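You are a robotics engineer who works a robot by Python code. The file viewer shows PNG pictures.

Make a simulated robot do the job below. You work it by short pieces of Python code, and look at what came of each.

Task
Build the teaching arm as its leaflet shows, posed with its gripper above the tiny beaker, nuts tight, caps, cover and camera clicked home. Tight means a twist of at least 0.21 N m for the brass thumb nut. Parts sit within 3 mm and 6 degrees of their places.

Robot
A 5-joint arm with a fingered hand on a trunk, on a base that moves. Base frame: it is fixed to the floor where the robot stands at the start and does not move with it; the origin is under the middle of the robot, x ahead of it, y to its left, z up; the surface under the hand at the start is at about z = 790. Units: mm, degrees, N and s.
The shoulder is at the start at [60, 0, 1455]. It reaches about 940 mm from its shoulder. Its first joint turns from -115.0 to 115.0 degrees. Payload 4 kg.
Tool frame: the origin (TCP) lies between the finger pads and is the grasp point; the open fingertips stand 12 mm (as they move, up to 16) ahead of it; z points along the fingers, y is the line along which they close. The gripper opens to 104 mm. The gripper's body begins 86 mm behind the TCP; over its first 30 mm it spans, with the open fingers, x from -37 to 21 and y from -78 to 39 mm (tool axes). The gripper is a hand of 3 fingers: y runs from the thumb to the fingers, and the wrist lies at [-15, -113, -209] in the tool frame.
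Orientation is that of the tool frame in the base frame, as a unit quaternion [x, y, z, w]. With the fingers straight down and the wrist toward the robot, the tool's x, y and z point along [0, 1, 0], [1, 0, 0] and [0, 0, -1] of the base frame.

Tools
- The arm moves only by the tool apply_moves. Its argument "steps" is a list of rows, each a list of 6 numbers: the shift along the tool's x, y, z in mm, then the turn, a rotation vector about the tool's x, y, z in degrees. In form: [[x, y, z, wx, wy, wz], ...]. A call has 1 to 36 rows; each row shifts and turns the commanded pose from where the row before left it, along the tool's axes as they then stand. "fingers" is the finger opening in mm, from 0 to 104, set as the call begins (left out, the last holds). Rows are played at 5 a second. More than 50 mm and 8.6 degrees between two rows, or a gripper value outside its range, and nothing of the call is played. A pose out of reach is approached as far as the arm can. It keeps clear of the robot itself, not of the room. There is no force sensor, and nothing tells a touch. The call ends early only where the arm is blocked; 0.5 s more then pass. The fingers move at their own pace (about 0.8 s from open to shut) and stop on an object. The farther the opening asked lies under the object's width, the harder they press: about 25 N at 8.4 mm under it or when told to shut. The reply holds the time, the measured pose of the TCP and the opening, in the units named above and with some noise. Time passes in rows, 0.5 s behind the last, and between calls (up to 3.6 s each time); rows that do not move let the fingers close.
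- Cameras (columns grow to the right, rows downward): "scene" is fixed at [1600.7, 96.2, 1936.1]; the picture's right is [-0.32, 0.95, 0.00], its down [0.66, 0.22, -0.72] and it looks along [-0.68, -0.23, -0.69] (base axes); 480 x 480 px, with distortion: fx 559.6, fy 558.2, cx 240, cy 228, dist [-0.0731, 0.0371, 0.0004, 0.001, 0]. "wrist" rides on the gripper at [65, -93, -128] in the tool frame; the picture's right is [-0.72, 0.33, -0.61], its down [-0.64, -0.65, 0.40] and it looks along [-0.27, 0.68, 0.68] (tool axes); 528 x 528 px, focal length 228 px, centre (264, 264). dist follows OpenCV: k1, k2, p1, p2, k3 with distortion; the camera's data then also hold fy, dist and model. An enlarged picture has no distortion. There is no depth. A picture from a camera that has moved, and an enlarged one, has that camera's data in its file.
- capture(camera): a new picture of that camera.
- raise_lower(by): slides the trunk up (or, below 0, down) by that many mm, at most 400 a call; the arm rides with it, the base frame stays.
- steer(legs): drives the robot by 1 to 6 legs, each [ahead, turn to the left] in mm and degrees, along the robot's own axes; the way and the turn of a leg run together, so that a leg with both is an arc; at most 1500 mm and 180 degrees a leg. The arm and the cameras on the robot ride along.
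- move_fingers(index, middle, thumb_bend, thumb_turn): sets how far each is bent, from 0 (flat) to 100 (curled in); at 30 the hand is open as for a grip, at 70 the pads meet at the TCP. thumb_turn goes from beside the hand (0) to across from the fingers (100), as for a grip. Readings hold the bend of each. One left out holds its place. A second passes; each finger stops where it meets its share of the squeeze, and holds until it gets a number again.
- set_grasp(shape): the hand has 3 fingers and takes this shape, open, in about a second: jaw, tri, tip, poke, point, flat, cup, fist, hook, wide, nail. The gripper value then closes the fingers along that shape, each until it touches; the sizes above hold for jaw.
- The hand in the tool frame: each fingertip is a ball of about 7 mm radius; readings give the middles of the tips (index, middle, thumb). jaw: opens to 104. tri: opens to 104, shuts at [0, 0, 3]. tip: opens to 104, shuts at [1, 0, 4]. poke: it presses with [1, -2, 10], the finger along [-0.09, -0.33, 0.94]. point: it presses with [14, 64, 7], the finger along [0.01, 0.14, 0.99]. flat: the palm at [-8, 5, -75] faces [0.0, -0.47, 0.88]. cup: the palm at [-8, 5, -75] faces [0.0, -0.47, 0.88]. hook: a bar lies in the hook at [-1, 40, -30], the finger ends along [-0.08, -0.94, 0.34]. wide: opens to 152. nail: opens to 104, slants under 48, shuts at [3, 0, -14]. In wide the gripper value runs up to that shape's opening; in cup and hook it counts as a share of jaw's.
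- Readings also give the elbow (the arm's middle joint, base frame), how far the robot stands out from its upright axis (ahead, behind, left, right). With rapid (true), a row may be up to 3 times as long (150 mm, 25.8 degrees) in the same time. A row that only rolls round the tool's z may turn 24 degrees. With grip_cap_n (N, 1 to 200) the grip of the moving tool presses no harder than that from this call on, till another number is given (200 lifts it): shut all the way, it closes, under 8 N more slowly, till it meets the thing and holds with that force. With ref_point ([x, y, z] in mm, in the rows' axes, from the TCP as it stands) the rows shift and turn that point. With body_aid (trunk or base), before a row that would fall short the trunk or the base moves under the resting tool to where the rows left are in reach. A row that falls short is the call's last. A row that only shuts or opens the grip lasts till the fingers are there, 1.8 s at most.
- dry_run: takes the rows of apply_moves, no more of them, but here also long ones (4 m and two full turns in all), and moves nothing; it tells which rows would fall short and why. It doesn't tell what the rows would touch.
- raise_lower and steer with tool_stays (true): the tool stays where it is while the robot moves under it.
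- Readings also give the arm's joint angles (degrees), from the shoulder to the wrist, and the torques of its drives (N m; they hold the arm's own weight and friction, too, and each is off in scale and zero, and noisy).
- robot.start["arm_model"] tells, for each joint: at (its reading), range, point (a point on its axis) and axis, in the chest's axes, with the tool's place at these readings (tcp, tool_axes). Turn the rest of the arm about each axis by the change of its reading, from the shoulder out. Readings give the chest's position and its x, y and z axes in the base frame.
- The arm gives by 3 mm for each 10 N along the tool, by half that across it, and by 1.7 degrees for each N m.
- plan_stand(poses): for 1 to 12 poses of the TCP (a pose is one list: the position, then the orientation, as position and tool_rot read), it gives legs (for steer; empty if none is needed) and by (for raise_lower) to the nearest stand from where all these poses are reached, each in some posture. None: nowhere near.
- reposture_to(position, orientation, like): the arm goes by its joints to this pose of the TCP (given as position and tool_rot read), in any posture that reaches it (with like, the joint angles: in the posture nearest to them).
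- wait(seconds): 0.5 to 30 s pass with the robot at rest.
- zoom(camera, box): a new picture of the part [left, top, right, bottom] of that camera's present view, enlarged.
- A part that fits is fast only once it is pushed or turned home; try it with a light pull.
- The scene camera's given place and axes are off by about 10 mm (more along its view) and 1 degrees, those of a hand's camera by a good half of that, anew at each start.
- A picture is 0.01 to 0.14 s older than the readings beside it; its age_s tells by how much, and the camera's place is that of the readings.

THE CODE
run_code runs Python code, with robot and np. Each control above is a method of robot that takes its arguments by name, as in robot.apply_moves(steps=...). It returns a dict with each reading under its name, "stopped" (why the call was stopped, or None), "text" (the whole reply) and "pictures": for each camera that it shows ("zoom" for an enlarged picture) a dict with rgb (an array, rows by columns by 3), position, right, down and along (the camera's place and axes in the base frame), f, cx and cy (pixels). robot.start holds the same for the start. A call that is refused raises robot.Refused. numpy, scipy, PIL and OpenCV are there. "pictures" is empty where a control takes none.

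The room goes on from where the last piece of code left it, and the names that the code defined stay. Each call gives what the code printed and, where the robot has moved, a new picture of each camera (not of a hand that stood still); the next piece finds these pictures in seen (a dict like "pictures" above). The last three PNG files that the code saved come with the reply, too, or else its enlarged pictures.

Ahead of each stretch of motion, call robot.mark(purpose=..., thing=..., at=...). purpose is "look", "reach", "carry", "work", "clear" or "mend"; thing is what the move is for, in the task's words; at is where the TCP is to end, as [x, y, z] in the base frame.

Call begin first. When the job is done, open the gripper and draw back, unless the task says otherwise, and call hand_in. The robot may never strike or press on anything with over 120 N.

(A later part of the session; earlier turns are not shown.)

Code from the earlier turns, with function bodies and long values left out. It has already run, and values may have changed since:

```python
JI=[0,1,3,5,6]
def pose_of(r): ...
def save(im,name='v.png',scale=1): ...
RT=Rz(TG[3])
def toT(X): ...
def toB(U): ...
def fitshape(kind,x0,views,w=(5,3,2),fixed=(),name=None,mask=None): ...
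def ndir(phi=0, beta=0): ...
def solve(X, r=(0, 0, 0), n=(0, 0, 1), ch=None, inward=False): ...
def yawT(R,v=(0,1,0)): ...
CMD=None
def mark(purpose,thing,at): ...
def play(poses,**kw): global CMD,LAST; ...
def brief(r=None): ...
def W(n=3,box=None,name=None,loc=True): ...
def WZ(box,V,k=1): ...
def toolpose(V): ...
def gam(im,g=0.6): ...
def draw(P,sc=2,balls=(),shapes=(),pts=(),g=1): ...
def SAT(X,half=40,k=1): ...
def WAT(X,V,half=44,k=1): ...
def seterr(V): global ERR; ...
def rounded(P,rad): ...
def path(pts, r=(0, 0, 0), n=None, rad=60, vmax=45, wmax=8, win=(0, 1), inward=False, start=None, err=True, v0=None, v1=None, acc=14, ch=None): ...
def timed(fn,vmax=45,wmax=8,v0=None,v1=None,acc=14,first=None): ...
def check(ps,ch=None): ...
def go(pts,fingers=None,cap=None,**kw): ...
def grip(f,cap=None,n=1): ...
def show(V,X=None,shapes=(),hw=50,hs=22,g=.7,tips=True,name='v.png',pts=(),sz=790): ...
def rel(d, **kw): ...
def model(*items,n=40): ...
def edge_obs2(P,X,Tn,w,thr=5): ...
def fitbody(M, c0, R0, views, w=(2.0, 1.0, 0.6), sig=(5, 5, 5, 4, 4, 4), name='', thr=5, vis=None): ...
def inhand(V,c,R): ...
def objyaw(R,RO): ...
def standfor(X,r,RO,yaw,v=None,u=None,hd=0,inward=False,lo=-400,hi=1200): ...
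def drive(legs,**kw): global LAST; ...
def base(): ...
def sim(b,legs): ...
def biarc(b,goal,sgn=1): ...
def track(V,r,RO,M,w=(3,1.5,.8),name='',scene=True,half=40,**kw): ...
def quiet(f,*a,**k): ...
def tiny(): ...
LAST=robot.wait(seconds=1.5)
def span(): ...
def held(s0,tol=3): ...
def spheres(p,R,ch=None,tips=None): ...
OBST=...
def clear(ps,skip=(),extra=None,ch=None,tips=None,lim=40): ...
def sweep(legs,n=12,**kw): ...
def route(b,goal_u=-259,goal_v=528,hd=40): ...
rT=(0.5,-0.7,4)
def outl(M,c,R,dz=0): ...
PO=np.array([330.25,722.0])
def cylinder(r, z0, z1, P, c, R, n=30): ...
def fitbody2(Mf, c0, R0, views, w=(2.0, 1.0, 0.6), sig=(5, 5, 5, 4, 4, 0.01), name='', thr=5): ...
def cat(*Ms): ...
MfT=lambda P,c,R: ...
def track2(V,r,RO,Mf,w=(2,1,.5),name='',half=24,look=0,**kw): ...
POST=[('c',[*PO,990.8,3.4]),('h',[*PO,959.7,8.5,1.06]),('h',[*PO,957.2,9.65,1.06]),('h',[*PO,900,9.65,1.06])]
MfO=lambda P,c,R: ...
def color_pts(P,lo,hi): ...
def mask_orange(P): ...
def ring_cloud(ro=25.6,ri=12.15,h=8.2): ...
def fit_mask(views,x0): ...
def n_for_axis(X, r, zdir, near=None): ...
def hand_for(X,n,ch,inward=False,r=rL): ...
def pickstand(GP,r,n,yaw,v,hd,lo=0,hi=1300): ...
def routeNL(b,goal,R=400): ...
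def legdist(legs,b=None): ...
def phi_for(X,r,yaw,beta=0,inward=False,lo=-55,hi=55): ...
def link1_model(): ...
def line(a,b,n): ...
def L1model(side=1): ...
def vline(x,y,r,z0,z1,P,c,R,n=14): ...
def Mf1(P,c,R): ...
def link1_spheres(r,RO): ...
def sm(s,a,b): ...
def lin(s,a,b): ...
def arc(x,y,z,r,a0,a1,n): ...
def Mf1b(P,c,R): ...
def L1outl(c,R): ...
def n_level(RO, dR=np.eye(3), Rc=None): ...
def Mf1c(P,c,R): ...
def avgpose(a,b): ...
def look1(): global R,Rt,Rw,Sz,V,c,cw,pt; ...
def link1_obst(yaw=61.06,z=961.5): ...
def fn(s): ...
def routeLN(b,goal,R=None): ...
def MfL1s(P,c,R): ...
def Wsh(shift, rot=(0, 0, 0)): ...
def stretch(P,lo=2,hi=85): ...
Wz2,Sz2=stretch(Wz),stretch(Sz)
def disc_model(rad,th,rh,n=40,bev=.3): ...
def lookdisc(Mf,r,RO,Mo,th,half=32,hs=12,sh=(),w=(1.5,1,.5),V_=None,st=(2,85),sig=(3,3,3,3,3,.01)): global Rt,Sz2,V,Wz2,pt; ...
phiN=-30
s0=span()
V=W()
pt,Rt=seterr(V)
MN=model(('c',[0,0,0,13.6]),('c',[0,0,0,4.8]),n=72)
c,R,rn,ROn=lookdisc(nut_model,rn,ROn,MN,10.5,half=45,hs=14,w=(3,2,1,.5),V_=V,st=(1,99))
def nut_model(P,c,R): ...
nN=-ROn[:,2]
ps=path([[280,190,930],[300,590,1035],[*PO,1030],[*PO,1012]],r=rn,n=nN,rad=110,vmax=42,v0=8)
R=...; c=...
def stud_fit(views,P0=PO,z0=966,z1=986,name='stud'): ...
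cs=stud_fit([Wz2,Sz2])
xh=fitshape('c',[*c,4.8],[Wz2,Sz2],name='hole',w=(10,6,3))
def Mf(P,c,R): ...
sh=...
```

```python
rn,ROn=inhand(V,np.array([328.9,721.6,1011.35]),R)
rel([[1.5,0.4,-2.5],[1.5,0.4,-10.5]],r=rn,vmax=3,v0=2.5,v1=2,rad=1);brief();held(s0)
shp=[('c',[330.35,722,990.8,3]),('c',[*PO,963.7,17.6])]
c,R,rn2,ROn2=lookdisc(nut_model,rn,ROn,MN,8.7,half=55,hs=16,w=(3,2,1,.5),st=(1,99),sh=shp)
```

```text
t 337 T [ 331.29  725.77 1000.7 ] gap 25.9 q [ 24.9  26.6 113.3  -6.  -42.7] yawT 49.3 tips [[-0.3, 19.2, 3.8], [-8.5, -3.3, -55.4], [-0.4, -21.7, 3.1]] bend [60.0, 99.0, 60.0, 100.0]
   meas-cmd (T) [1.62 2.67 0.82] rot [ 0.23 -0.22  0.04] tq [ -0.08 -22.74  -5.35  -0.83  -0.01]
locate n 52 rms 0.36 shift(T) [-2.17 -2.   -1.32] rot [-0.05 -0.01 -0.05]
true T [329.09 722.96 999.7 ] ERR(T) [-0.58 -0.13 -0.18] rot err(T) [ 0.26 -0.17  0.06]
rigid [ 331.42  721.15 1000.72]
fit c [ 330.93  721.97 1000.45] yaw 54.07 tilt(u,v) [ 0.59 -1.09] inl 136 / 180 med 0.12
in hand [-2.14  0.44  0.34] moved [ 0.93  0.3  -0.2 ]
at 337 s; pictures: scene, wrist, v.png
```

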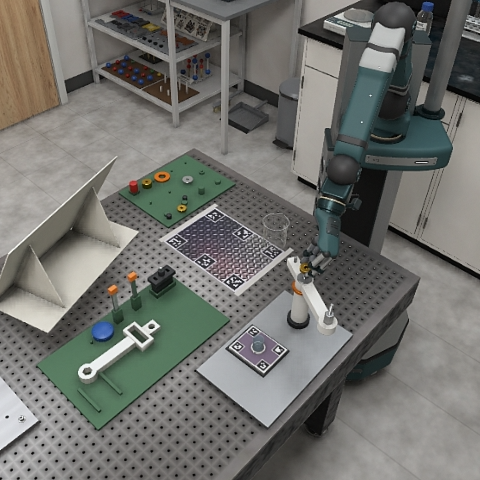

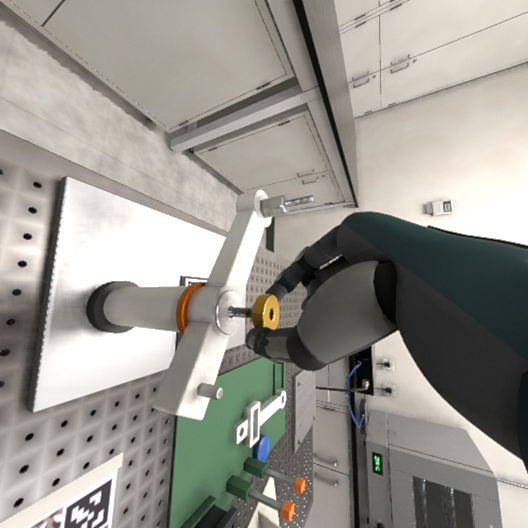

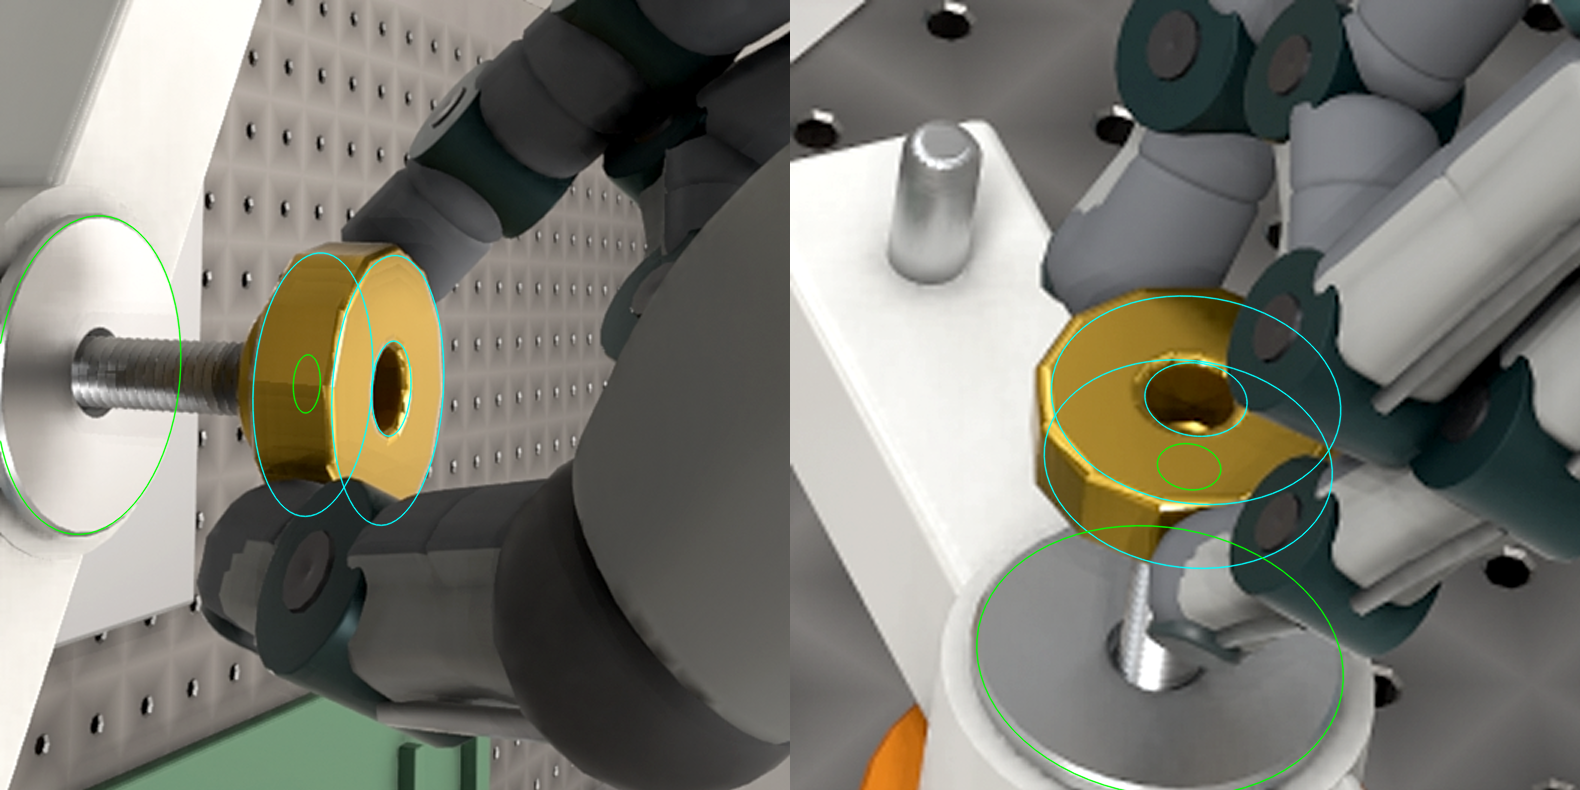

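```python
def tq(): return np.array(LAST['joint torques'])[JI]
t0=tq();z=1000.45
for i in range(7):
    rel([-0.1 if i<3 else 0,0,-3.5],r=rn,vmax=3.6,v0=3.6,v1=3.6);z-=3.5
    d=tq()-t0;print(z,d,(pose_of(LAST)[0]-CMD[0])@RT,span())
    if d[2]>1.1 or d[3]>.35 or abs(span()-s0)>3: break
c,R,rn2,ROn2=lookdisc(nut_model,rn,ROn,MN,8.7,half=55,hs=16,w=(3,2,1,.5),st=(1,99),sh=shp)
```

```text
996.95 [-0.2  -0.24  0.11 -0.03  0.04] [0.44 2.34 0.92] 40.9
993.45 [-0.19  0.36  0.19  0.09  0.03] [1.51 2.87 0.72] 40.9
989.95 [-0.01  0.44  0.33  0.04  0.  ] [0.7  2.47 1.02] 40.9
986.45 [-0.69  0.78  0.06  0.07  0.  ] [1.67 1.48 0.62] 40.9
982.95 [0.01 0.09 0.32 0.1  0.06] [1.35 2.21 0.02] 40.9
979.45 [-0.24  0.77  0.88  0.13  0.03] [-0.04  2.15  1.42] 40.9
975.95 [0.18 3.18 0.86 0.42 0.06] [1.46 2.47 2.92] 39.0
locate n 39 rms 0.50 shift(T) [-3.35 -2.46 -1.37] rot [-0.07  0.18 -0.06]
true T [328.11 722.25 978.3 ] ERR(T) [-1.27 -0.85  2.93] rot err(T) [ 0.39 -0.54  0.01]
rigid [330.43 720.43 979.34]
fit c [329.9  721.96 981.1 ] yaw 54.04 tilt(u,v) [-1.84 -0.04] inl 136 / 189 med 0.15
in hand [-2.71  0.98 -1.67] moved [ 0.36  0.83 -2.21]
at 341 s; pictures: scene, wrist, v.png
```

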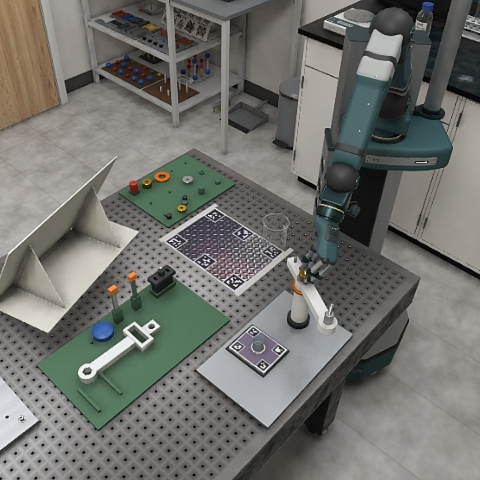

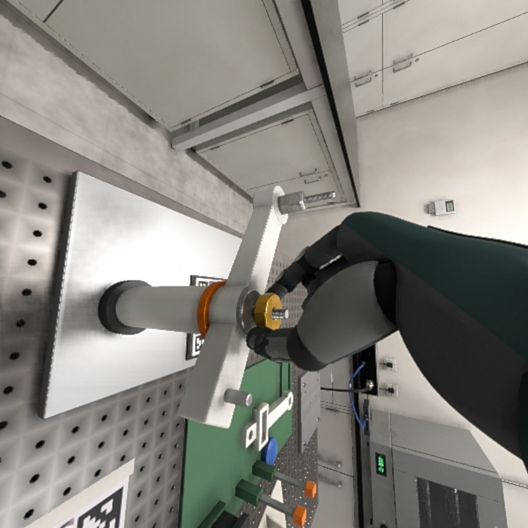

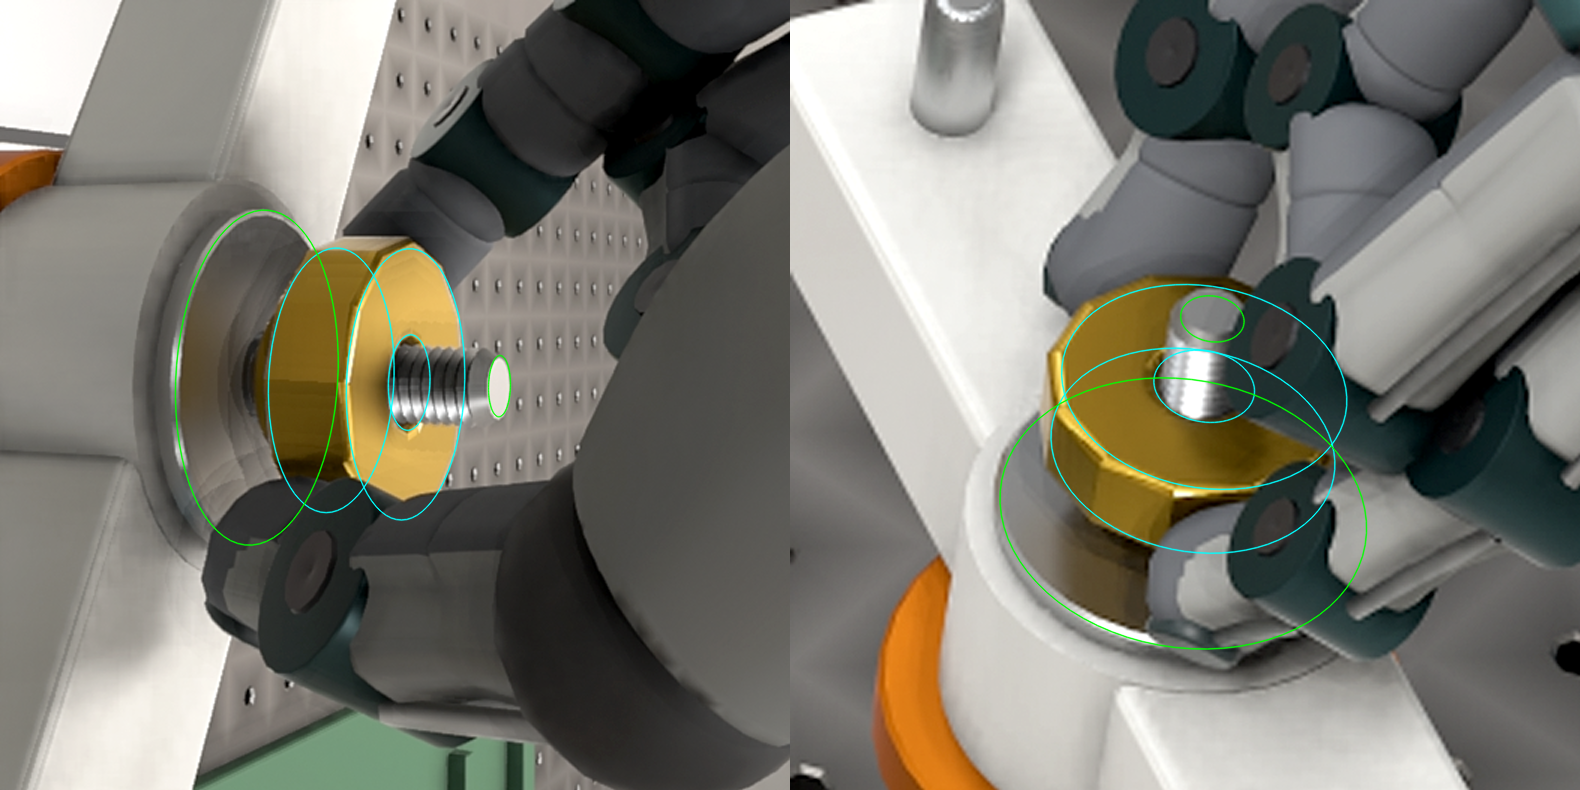

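```python
mark('work','brass thumb nut',toB([*PO,979]))
rp=np.array([0.1,0.6,3.7])
XP=toT(CMD[0]+CMD[1]@rp);print('cmd pinch point',XP,'true',toT(pt+Rt@rp))
def stroke(X,phi1,dz=0,wmax=7,fingers=None,cap=None,run=True,v0=None,v1=None,r=None,beta=0):
    # swing the hand about the upright axis through the commanded point X (table frame)
    r=rp if r is None else r
    n0=CMD[1].T@[0,0,-1.];phi0=np.degrees(np.arctan2(-n0[0],n0[2]));b0=np.degrees(np.arcsin(n0[1]));X0=CMD[0]+CMD[1]@r;X1=toB(X)
    def fn(t): return solve(X0+(X1-X0)*min(1,t*4)+[0,0,dz*t],r,ndir(phi0+(phi1-phi0)*t,b0+(beta-b0)*min(1,t*4)))
    ps=timed(fn,vmax=45,wmax=wmax,v0=v0 or 20,v1=v1 or 16,first=CMD,acc=30)
    if not run: return ps
    k={}
    if fingers is not None:k['fingers']=fingers
    if cap is not None:k['grip_cap_n']=cap
    y0=yawT(CMD[1]);play(ps,**k);return yawT(CMD[1])-y0
XP=np.array([330.3+0.3,722+0.3,XP[2]+2.3])
ps=stroke(XP,42,dz=-.5,wmax=6,run=False);check(ps);clear(ps,lim=25,skip=('post','stud','w1','L1hub','L1_0','L1_15','L1_-15','L1_30','L1_-30'))
print('turned',stroke(XP,42,dz=-.5,wmax=6));brief()
def looknut(P0,z,st=(1,99),V_=None):
    global V,pt,Rt,Wz2,Sz2
    V=W() if V_ is None else V_;pt,Rt=seterr(V);c0=np.r_[P0,z]
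    Wz2=stretch(WAT(toB(c0+[0,0,-4]),V,50,2),*st);Sz2=stretch(SAT(toB(c0+[0,0,-4]),16,2),*st)
    c,R=fitbody2(nut_model,c0,np.eye(3),[Wz2,Sz2],w=(2.5,1.5,1,.5),sig=(.5,.5,3,1,1,.01),name='nut',thr=3)
    tp=[pt+Rt@np.array(t) for t in LAST['fingertips']];print('tips',toT(tp[0]),toT(tp[2]),'pinch',toT(pt+Rt@rp))
    S=outl(MN,c,R)+outl(MN,c,R,-8.7)[:1];B=[(tp[0],7),(tp[2],7)]
    save(np.hstack([draw(Wz2,1.5,B,S,g=.8)[:790,:790],draw(Sz2,1.65,B,S,g=.8)[:790,:790]]));return c
cn=looknut(PO,980.5)
```

```text
cmd pinch point [331.07 722.43 972.1 ] true [329.83 721.61 975.04]
rows 19 q range [ 25.07  29.5  106.67 -27.15 -42.93] [ 30.27  30.97 122.6    5.47  56.25] ok
clear {'L1_-60': (20, 1, 12), 'L1_-45': (8, 0, 12), 'L1_45': (11, 1, 10), 'L1_60': (23, 0, 10), 'L1pin': (19, 0, 17)}
turned -79.76463713195739
t 345 T [330.02 722.17 978.1 ] gap 25.2 q [ 30.2  30.8 122.7 -27.2  56.1] yawT -30.4 tips [[-0.5, 18.8, 4.4], [-9.2, -2.6, -57.1], [-0.3, -20.3, 3.1]] bend [61.0, 100.0, 60.0, 100.0]
   meas-cmd (T) [1.23 1.76 1.52] rot [-0.03 -0.24  0.12] tq [ -0.04 -22.29  -4.04  -0.7   -0.03]
locate n 83 rms 0.28 shift(T) [-1.46 -2.14 -0.42] rot [-0.1  -0.08 -0.06]
true T [328.12 718.44 978.01] ERR(T) [-0.66 -1.96  1.43] rot err(T) [ 0.08 -0.27  0.22]
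nut c [329.91 721.73 981.29] yaw 0.00 tilt(u,v) [ 2.18 -0.2 ] inl 149 / 219 med 0.16
tips [345.68 711.19 974.48] [311.54 730.28 975.45] pinch [329.94 720.35 975.34]
at 345 s; pictures: scene, wrist, v.png
```

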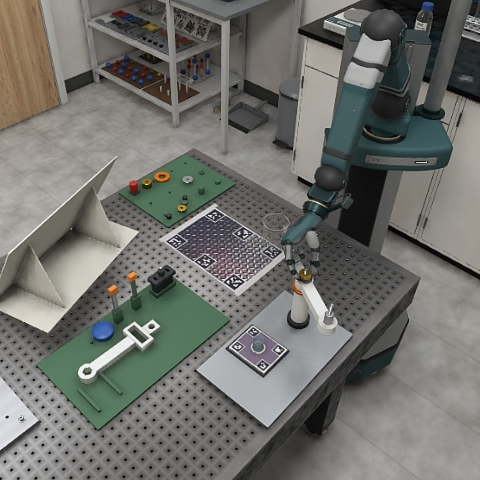

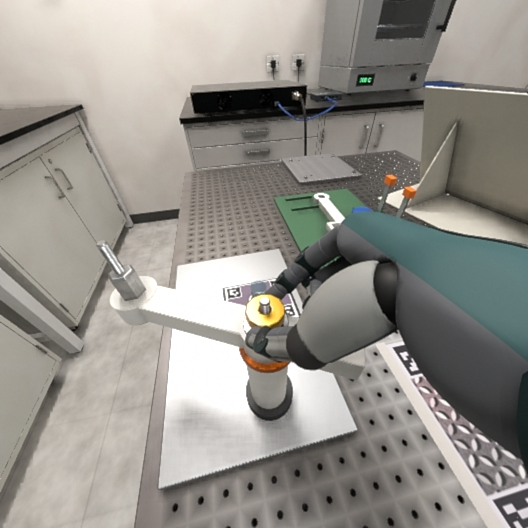

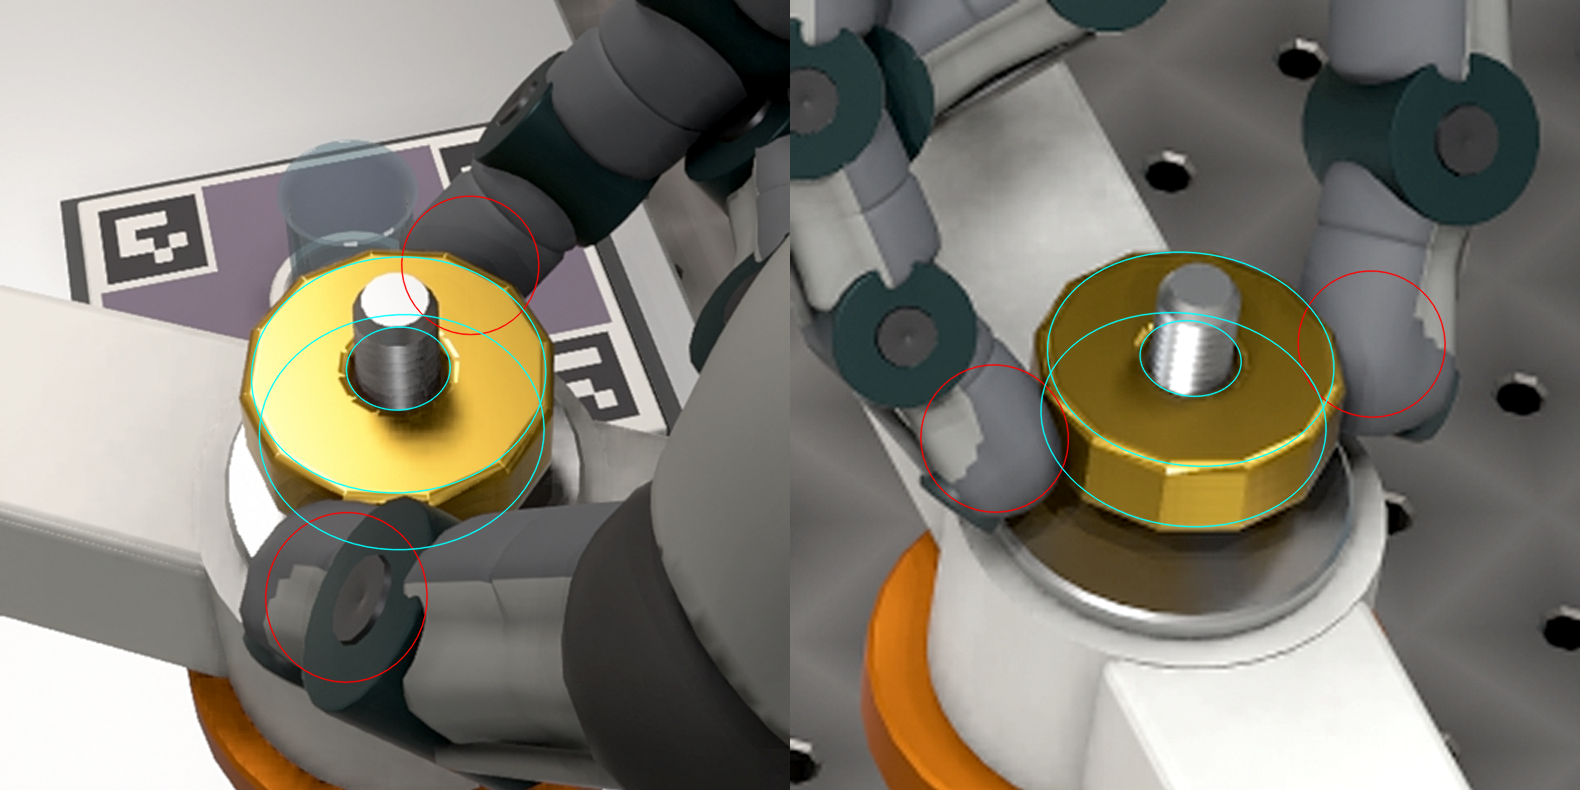

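```python
def back(X,phi=-42,op=38):
    ps=stroke(X,phi,wmax=8.2,run=False,v0=22,v1=22);return play([CMD]+ps,fingers=op)
def fwd(X,phi=42,cap=10,dz=-.5,wmax=7.5,wait=2):
    ps=stroke(X,phi,dz=dz,wmax=wmax,run=False);return play([CMD]*wait+ps,fingers=0,grip_cap_n=cap)
XP=np.array([330.8,722.6,975.3])
ps=stroke(XP,-42,run=False);check(ps)
clear(ps,lim=25,skip=('post','stud','w1','L1hub','L1_0','L1_15','L1_-15','L1_30','L1_-30'),tips=[[0,27,3.6],[-9,-3,-50],[0,-27,3.4]])
back(XP);brief()
cn=looknut(PO,980.8)
```

```text
rows 19 q range [ 24.25  29.07 106.64 -27.15 -56.24] [ 30.29  30.93 122.64   5.65  56.24] ok
clear {'L1_-60': (14, 19, 12), 'L1_-45': (7, 19, 12), 'L1_45': (7, 18, 10), 'L1_60': (17, 19, 10), 'L1pin': (12, 19, 17)}
t 350 T [330.57 724.91 979.2 ] gap 39.4 q [ 24.1  29.4 119.4 -22.5 -56.3] yawT 59.0 tips [[0.3, 26.1, 4.0], [-8.7, -4.9, -47.3], [0.4, -26.4, 2.7]] bend [55.0, 93.0, 55.0, 100.0]
   meas-cmd (T) [2.14 1.58 1.08] rot [ 0.09 -0.16  0.25] tq [ -0.27 -21.94  -4.38  -0.72   0.01]
locate n 29 rms 0.38 shift(T) [-2.32 -2.62 -1.66] rot [-0.06  0.1  -0.02]
true T [328.18 723.01 978.91] ERR(T) [-0.26 -0.33  0.79] rot err(T) [ 0.07 -0.24  0.24]
nut c [329.78 722.04 981.23] yaw -0.00 tilt(u,v) [-1.53 -0.16] inl 162 / 239 med 0.17
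tips [343.74 744.12 975.83] [315.88 699.61 976.56] pinch [330.56 722.29 976.1 ]
at 350 s; pictures: scene, wrist, v.png
```

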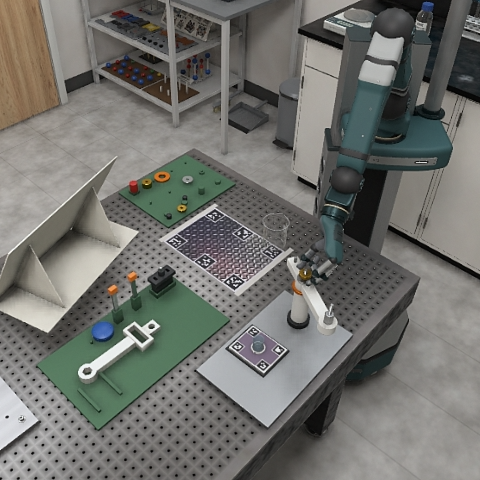

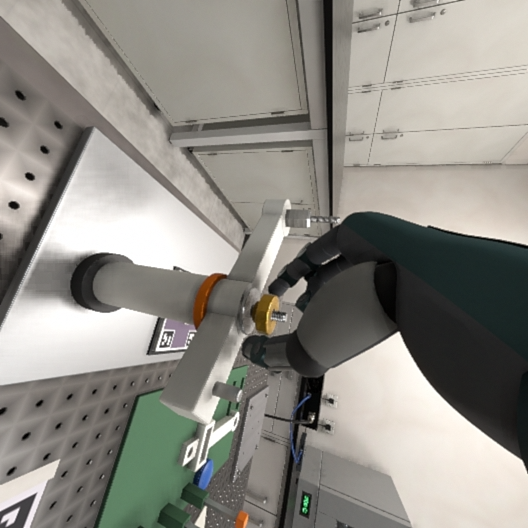

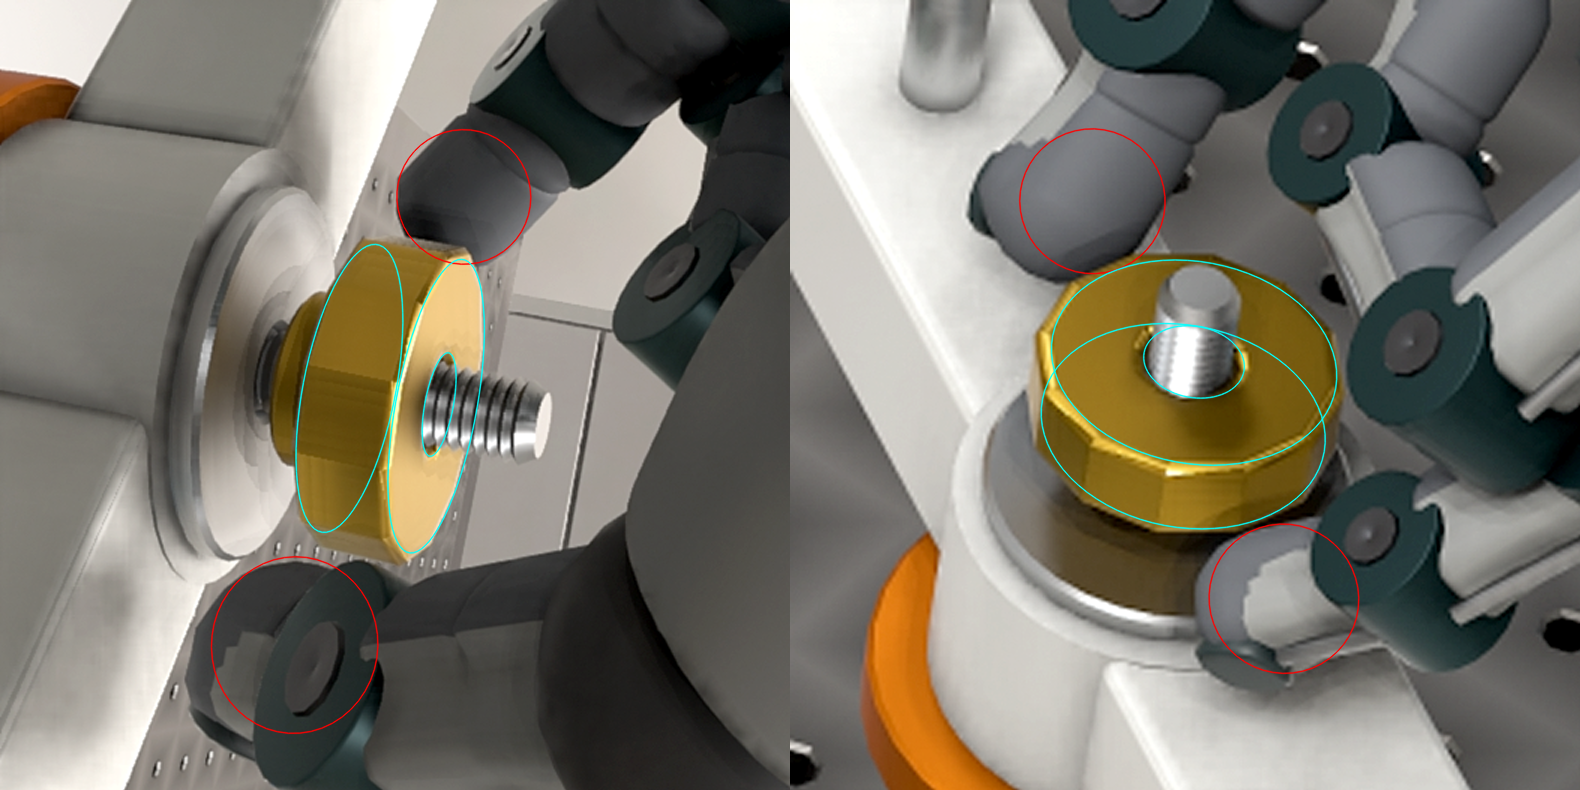

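```python
VN0=(Wz2,Sz2)
for i in range(2):
    fwd(XP+[0,0,-1.0],dz=-.6);print('end of stroke: span %.1f'%span(),'tq',tq(),(pose_of(LAST)[0]-CMD[0])@RT)
    back(XP+[0,0,-.3]);cn=looknut(PO,cn[2])
```

```text
end of stroke: span 38.6 tq [ -0.27 -22.21  -4.39  -0.57  -0.03] [0.79 1.25 1.42]
locate n 32 rms 0.49 shift(T) [-1.93 -1.8  -1.28] rot [-0.01  0.08 -0.06]
true T [326.02 722.54 978.41] ERR(T) [-2.42 -0.79  0.59] rot err(T) [ 0.21 -0.24  0.23]
nut c [329.95 721.88 980.97] yaw -0.00 tilt(u,v) [-1.61 -0.2 ] inl 164 / 233 med 0.15
tips [341.51 744.05 975.67] [313.25 698.26 976.98] pinch [328.4  721.83 975.6 ]
end of stroke: span 36.0 tq [ -0.69 -22.1   -4.11  -0.9    0.12] [0.65 1.84 2.02]
locate n 32 rms 0.52 shift(T) [-2.9  -2.67 -1.4 ] rot [0.09 0.21 0.02]
true T [326.85 722.58 977.93] ERR(T) [-1.58 -0.75  0.11] rot err(T) [ 0.18 -0.08  0.18]
nut c [329.86 721.78 980.62] yaw -0.00 tilt(u,v) [-1.66 -0.11] inl 169 / 244 med 0.14
tips [341.68 743.9  974.17] [314.74 697.9  975.51] pinch [329.22 721.87 975.11]
at 370 s; pictures: scene, wrist, v.png
```

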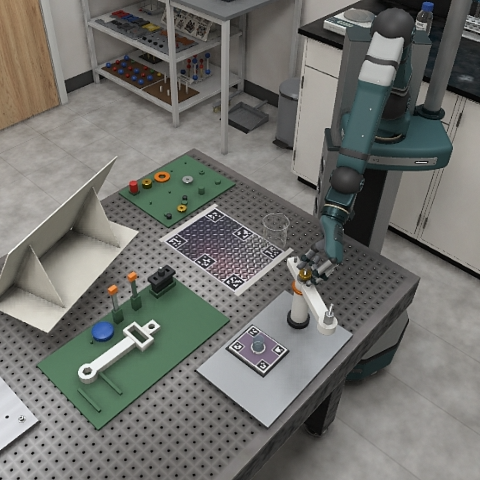

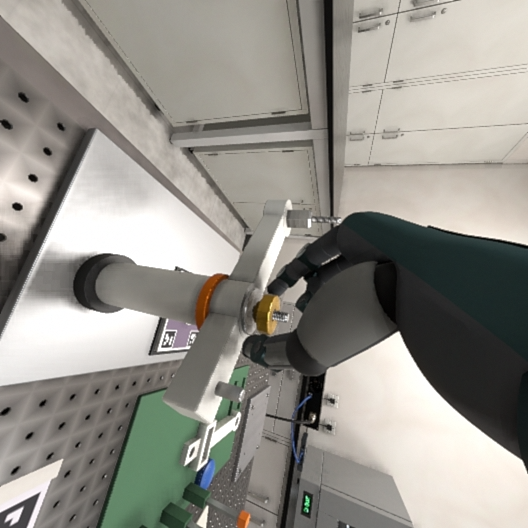

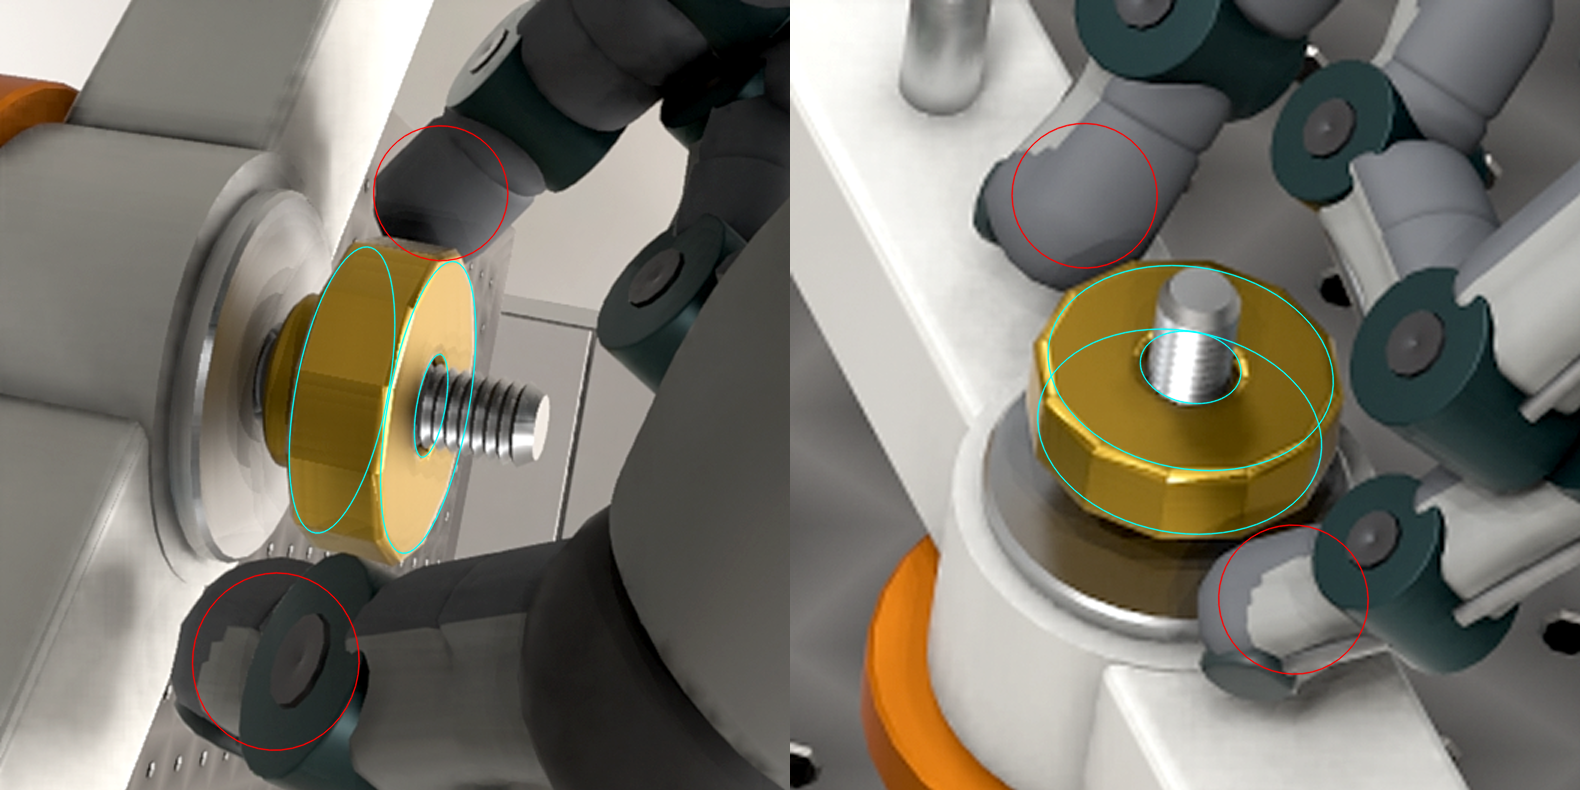

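```python
a=stretch(WAT(toB([*PO,969]),V,26,3),1,99)
sh=[('c',[*cn[:2],cn[2]-z,8.3]) for z in (12,13)]+[('c',[*PO,963.7,17.3]),('c',[*PO,963.7,4.8])]
save(np.hstack([draw(a,1.5,g=.7)[:790,:790],draw(a,1.5,(),sh,g=.7)[:790,:790]]))
```

```text
at 370 s; pictures: v.png
```

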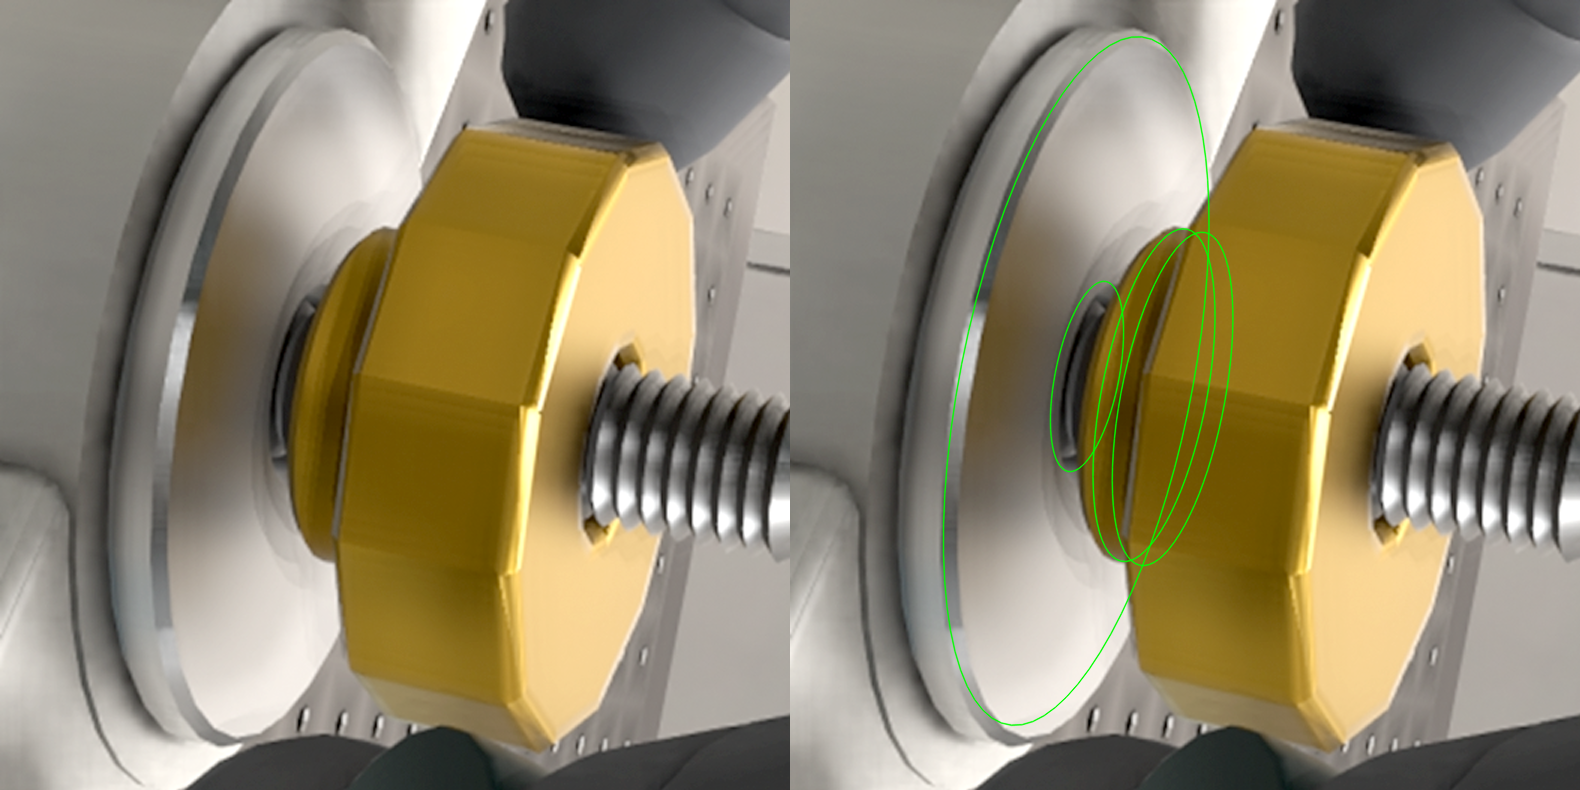

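```python
def roll_nut(X,cycles,R_=19.2,ang=52,dz=-.9,step=6.5,run=True,**kw):
    # both open fingertips in turn roll clockwise along the nut's rim; the hand keeps its attitude
    t=np.array(LAST['fingertips']);s=t[0,1]-t[2,1];r0=np.array([0.2,(t[0,1]+t[2,1])/2,3.7])
    y=np.radians(yawT(CMD[1]));A=np.array([np.cos(y),np.sin(y),0]);B=np.array([-np.sin(y),np.cos(y),0]);P=[]
    n=int(np.ceil(R_*np.radians(2*ang)/step));th=np.radians(np.linspace(ang,-ang,n+1))
    P.append((R_*np.cos(th[0])-s/2+9,R_*np.sin(th[0])*.6))
    for k in range(cycles):
        for sg in (1,-1):
            for a in th: P.append((sg*(R_*np.cos(a)-s/2),sg*R_*np.sin(a)))
            P.append((0,-sg*R_*np.sin(th[0])))
    P.append((0,0));N=len(P)
    n0=CMD[1].T@[0,0,-1.]
    ps=[CMD]+[solve(toB(np.array(X)+a*A+b*B+[0,0,dz*cycles*i/N]),r0,n0) for i,(a,b) in enumerate(P)]
    return play(ps,**kw) if run else ps
fwd(XP+[0,0,-.5],phi=0,dz=-.2);grip(33,n=1);brief()
cn=looknut(PO,cn[2]);print(toT(CMD[0]+CMD[1]@rp))
```

```text
t 374 T [330.94 724.31 978.6 ] gap 34.8 q [ 27.8  30.6 106.8   5.4  -0.1] yawT 13.7 tips [[0.4, 23.4, 3.6], [-9.0, -4.2, -47.4], [0.0, -24.7, 3.2]] bend [57.0, 94.0, 57.0, 100.0]
   meas-cmd (T) [0.7  1.95 0.3 ] rot [-0.05 -0.1   0.25] tq [ -0.32 -23.24  -4.84  -0.62   0.01]
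locate n 90 rms 0.23 shift(T) [-2.23 -1.37 -0.24] rot [-0.02  0.06 -0.  ]
true T [329.74 721.49 978.67] ERR(T) [-0.5  -0.87  0.37] rot err(T) [ 0.02 -0.23  0.26]
nut c [329.65 721.78 980.23] yaw -0.03 tilt(u,v) [-1.83 -1.7 ] inl 130 / 196 med 0.17
tips [352.39 727.44 975.16] [305.76 715.63 975.37] pinch [330.31 721.73 974.97]
[330.8 722.6 974.6]
at 374 s; pictures: scene, wrist, v.png
```

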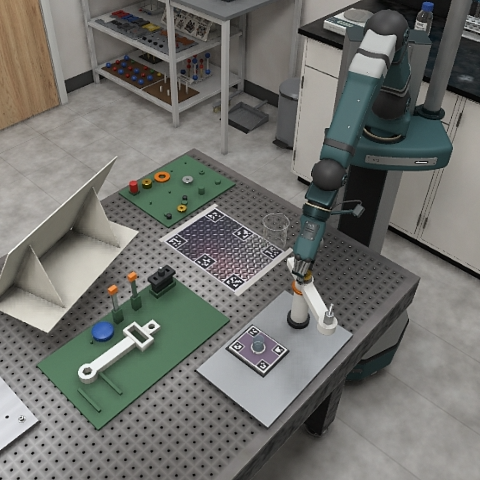

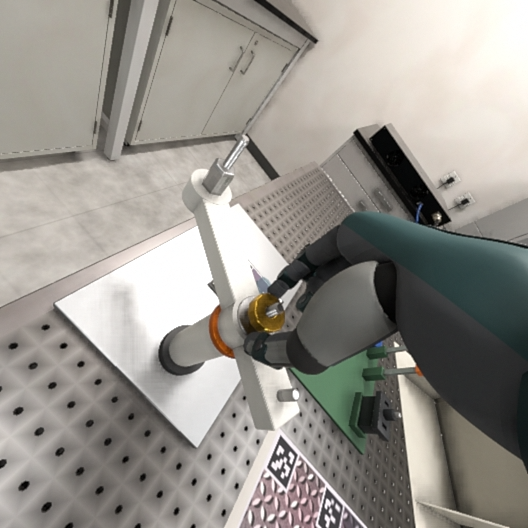

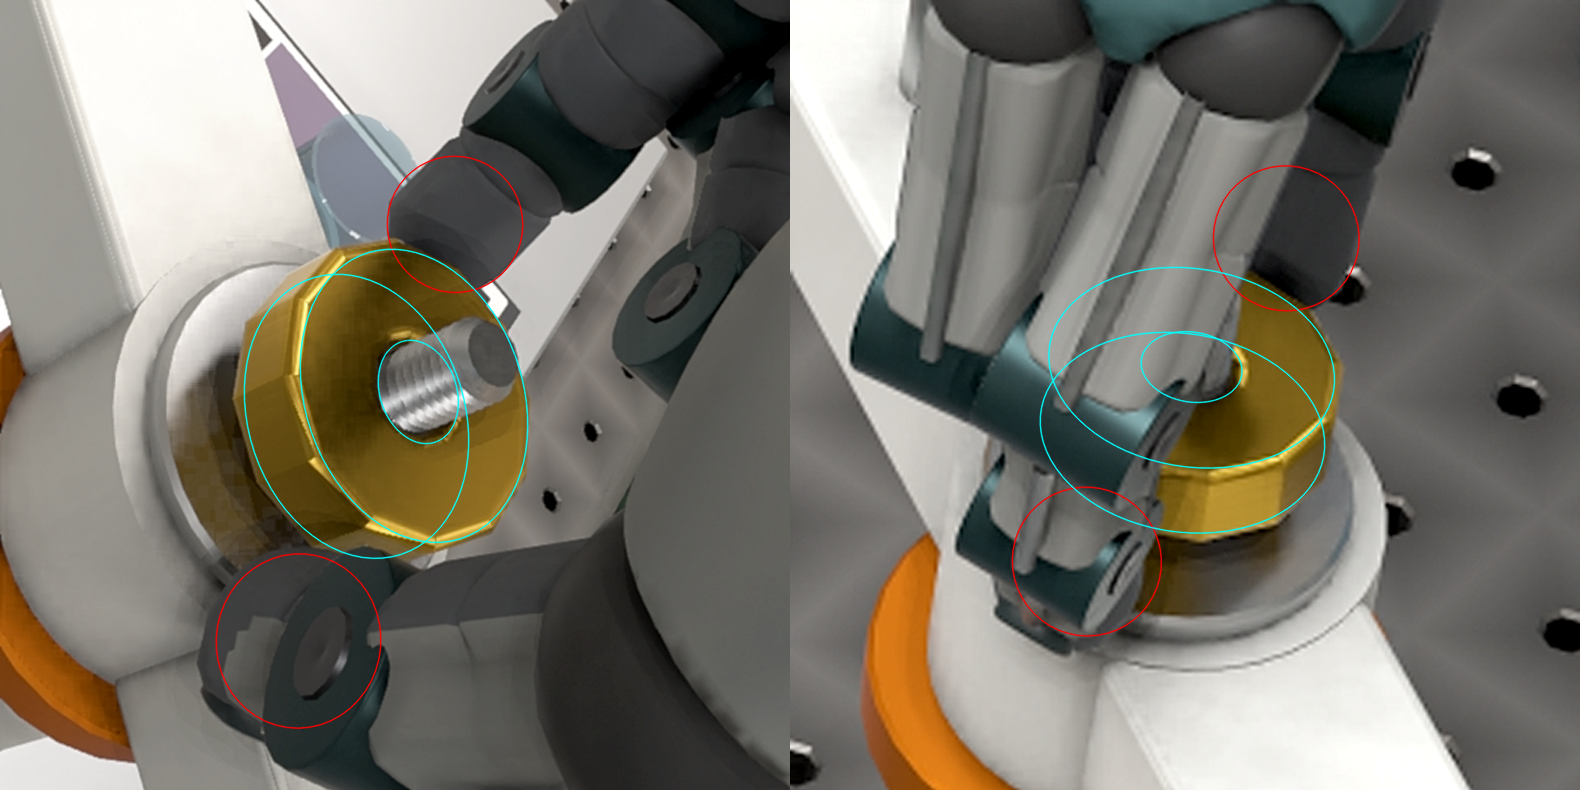

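```python
def roll_nut(X,cycles,R_=19.2,ang=52,dz=-.9,step=6.5,run=True,**kw):
    t=np.array(LAST['fingertips']);s=t[0,1]-t[2,1];r0=np.array([0.2,(t[0,1]+t[2,1])/2,3.7])
    y=np.radians(yawT(CMD[1]));A=np.array([np.cos(y),np.sin(y),0]);B=np.array([-np.sin(y),np.cos(y),0]);P=[]
    n=int(np.ceil(R_*np.radians(2*ang)/step));th=np.radians(np.linspace(ang,-ang,n+1))
    P+=[(0,.5*R_*np.sin(th[0])),(-3,1.2*R_*np.sin(th[0]))]
    for k in range(cycles):
        for sg in (1,-1):
            for a in th: P.append((sg*(R_*np.cos(a)-s/2),sg*R_*np.sin(a)))
            P.append((-sg*4,-sg*1.25*R_*np.sin(th[0])))
            if k<cycles-1 or sg==1: P.append((sg*5,-sg*1.25*R_*np.sin(th[0])))
    P+=[(0,.5*R_*np.sin(th[0])),(0,0)];N=len(P)
    n0=CMD[1].T@[0,0,-1.]
    ps=[CMD]+[solve(toB(np.array(X)+a*A+b*B+[0,0,dz*cycles*i/N]),r0,n0) for i,(a,b) in enumerate(P)]
    return play(ps,**kw) if run else ps
XR=np.array([330.3,722.3,975.0])
ps=roll_nut(XR,2,dz=-.7,run=False);check(ps);clear(ps,lim=12,skip=('post',))
roll_nut(XR,2,dz=-.7);brief()
cn=looknut(PO,cn[2]-1.2)
```

```text
rows 39 q range [ 26.07  29.17 103.8    4.31   0.  ] [ 29.79  32.47 109.44   6.8    0.  ] ok
clear {'stud': (6, 36, 12), 'L1_-60': (10, 28, 12), 'L1_-45': (4, 28, 12), 'L1_-30': (4, 28, 12), 'L1_-15': (4, 29, 12), 'L1_0': (5, 36, 12), 'L1_15': (4, 39, 10), 'L1_30': (4, 38, 10), 'L1_45': (4, 37, 10), 'L1_60': (10, 37, 10), 'L1hub': (4, 39, 10), 'w1': (2, 36, 12)}
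t 383 T [331.47 723.34 981.3 ] gap 34.2 q [ 27.8  30.6 106.7   5.6   0.3] yawT 13.4 tips [[0.4, 22.4, 4.0], [-8.4, -3.8, -47.0], [0.4, -24.1, 2.6]] bend [57.0, 93.0, 57.0, 100.0]
   meas-cmd (T) [0.49 1.08 3.96] rot [ 0.2  -0.1  -0.04] tq [  0.04 -23.8   -4.93  -0.48  -0.01]
locate n 93 rms 0.23 shift(T) [-2.29 -1.89 -0.77] rot [-0.02 -0.01 -0.09]
true T [330.31 721.82 979.61] ERR(T) [-0.67 -0.44  2.27] rot err(T) [ 0.28 -0.15 -0.05]
nut c [329.67 721.82 980.41] yaw -0.02 tilt(u,v) [-1.19 -1.56] inl 133 / 199 med 0.17
tips [352.02 727.42 975.69] [306.78 716.64 976.92] pinch [330.88 722.08 975.91]
at 383 s; pictures: scene, wrist, v.png
```

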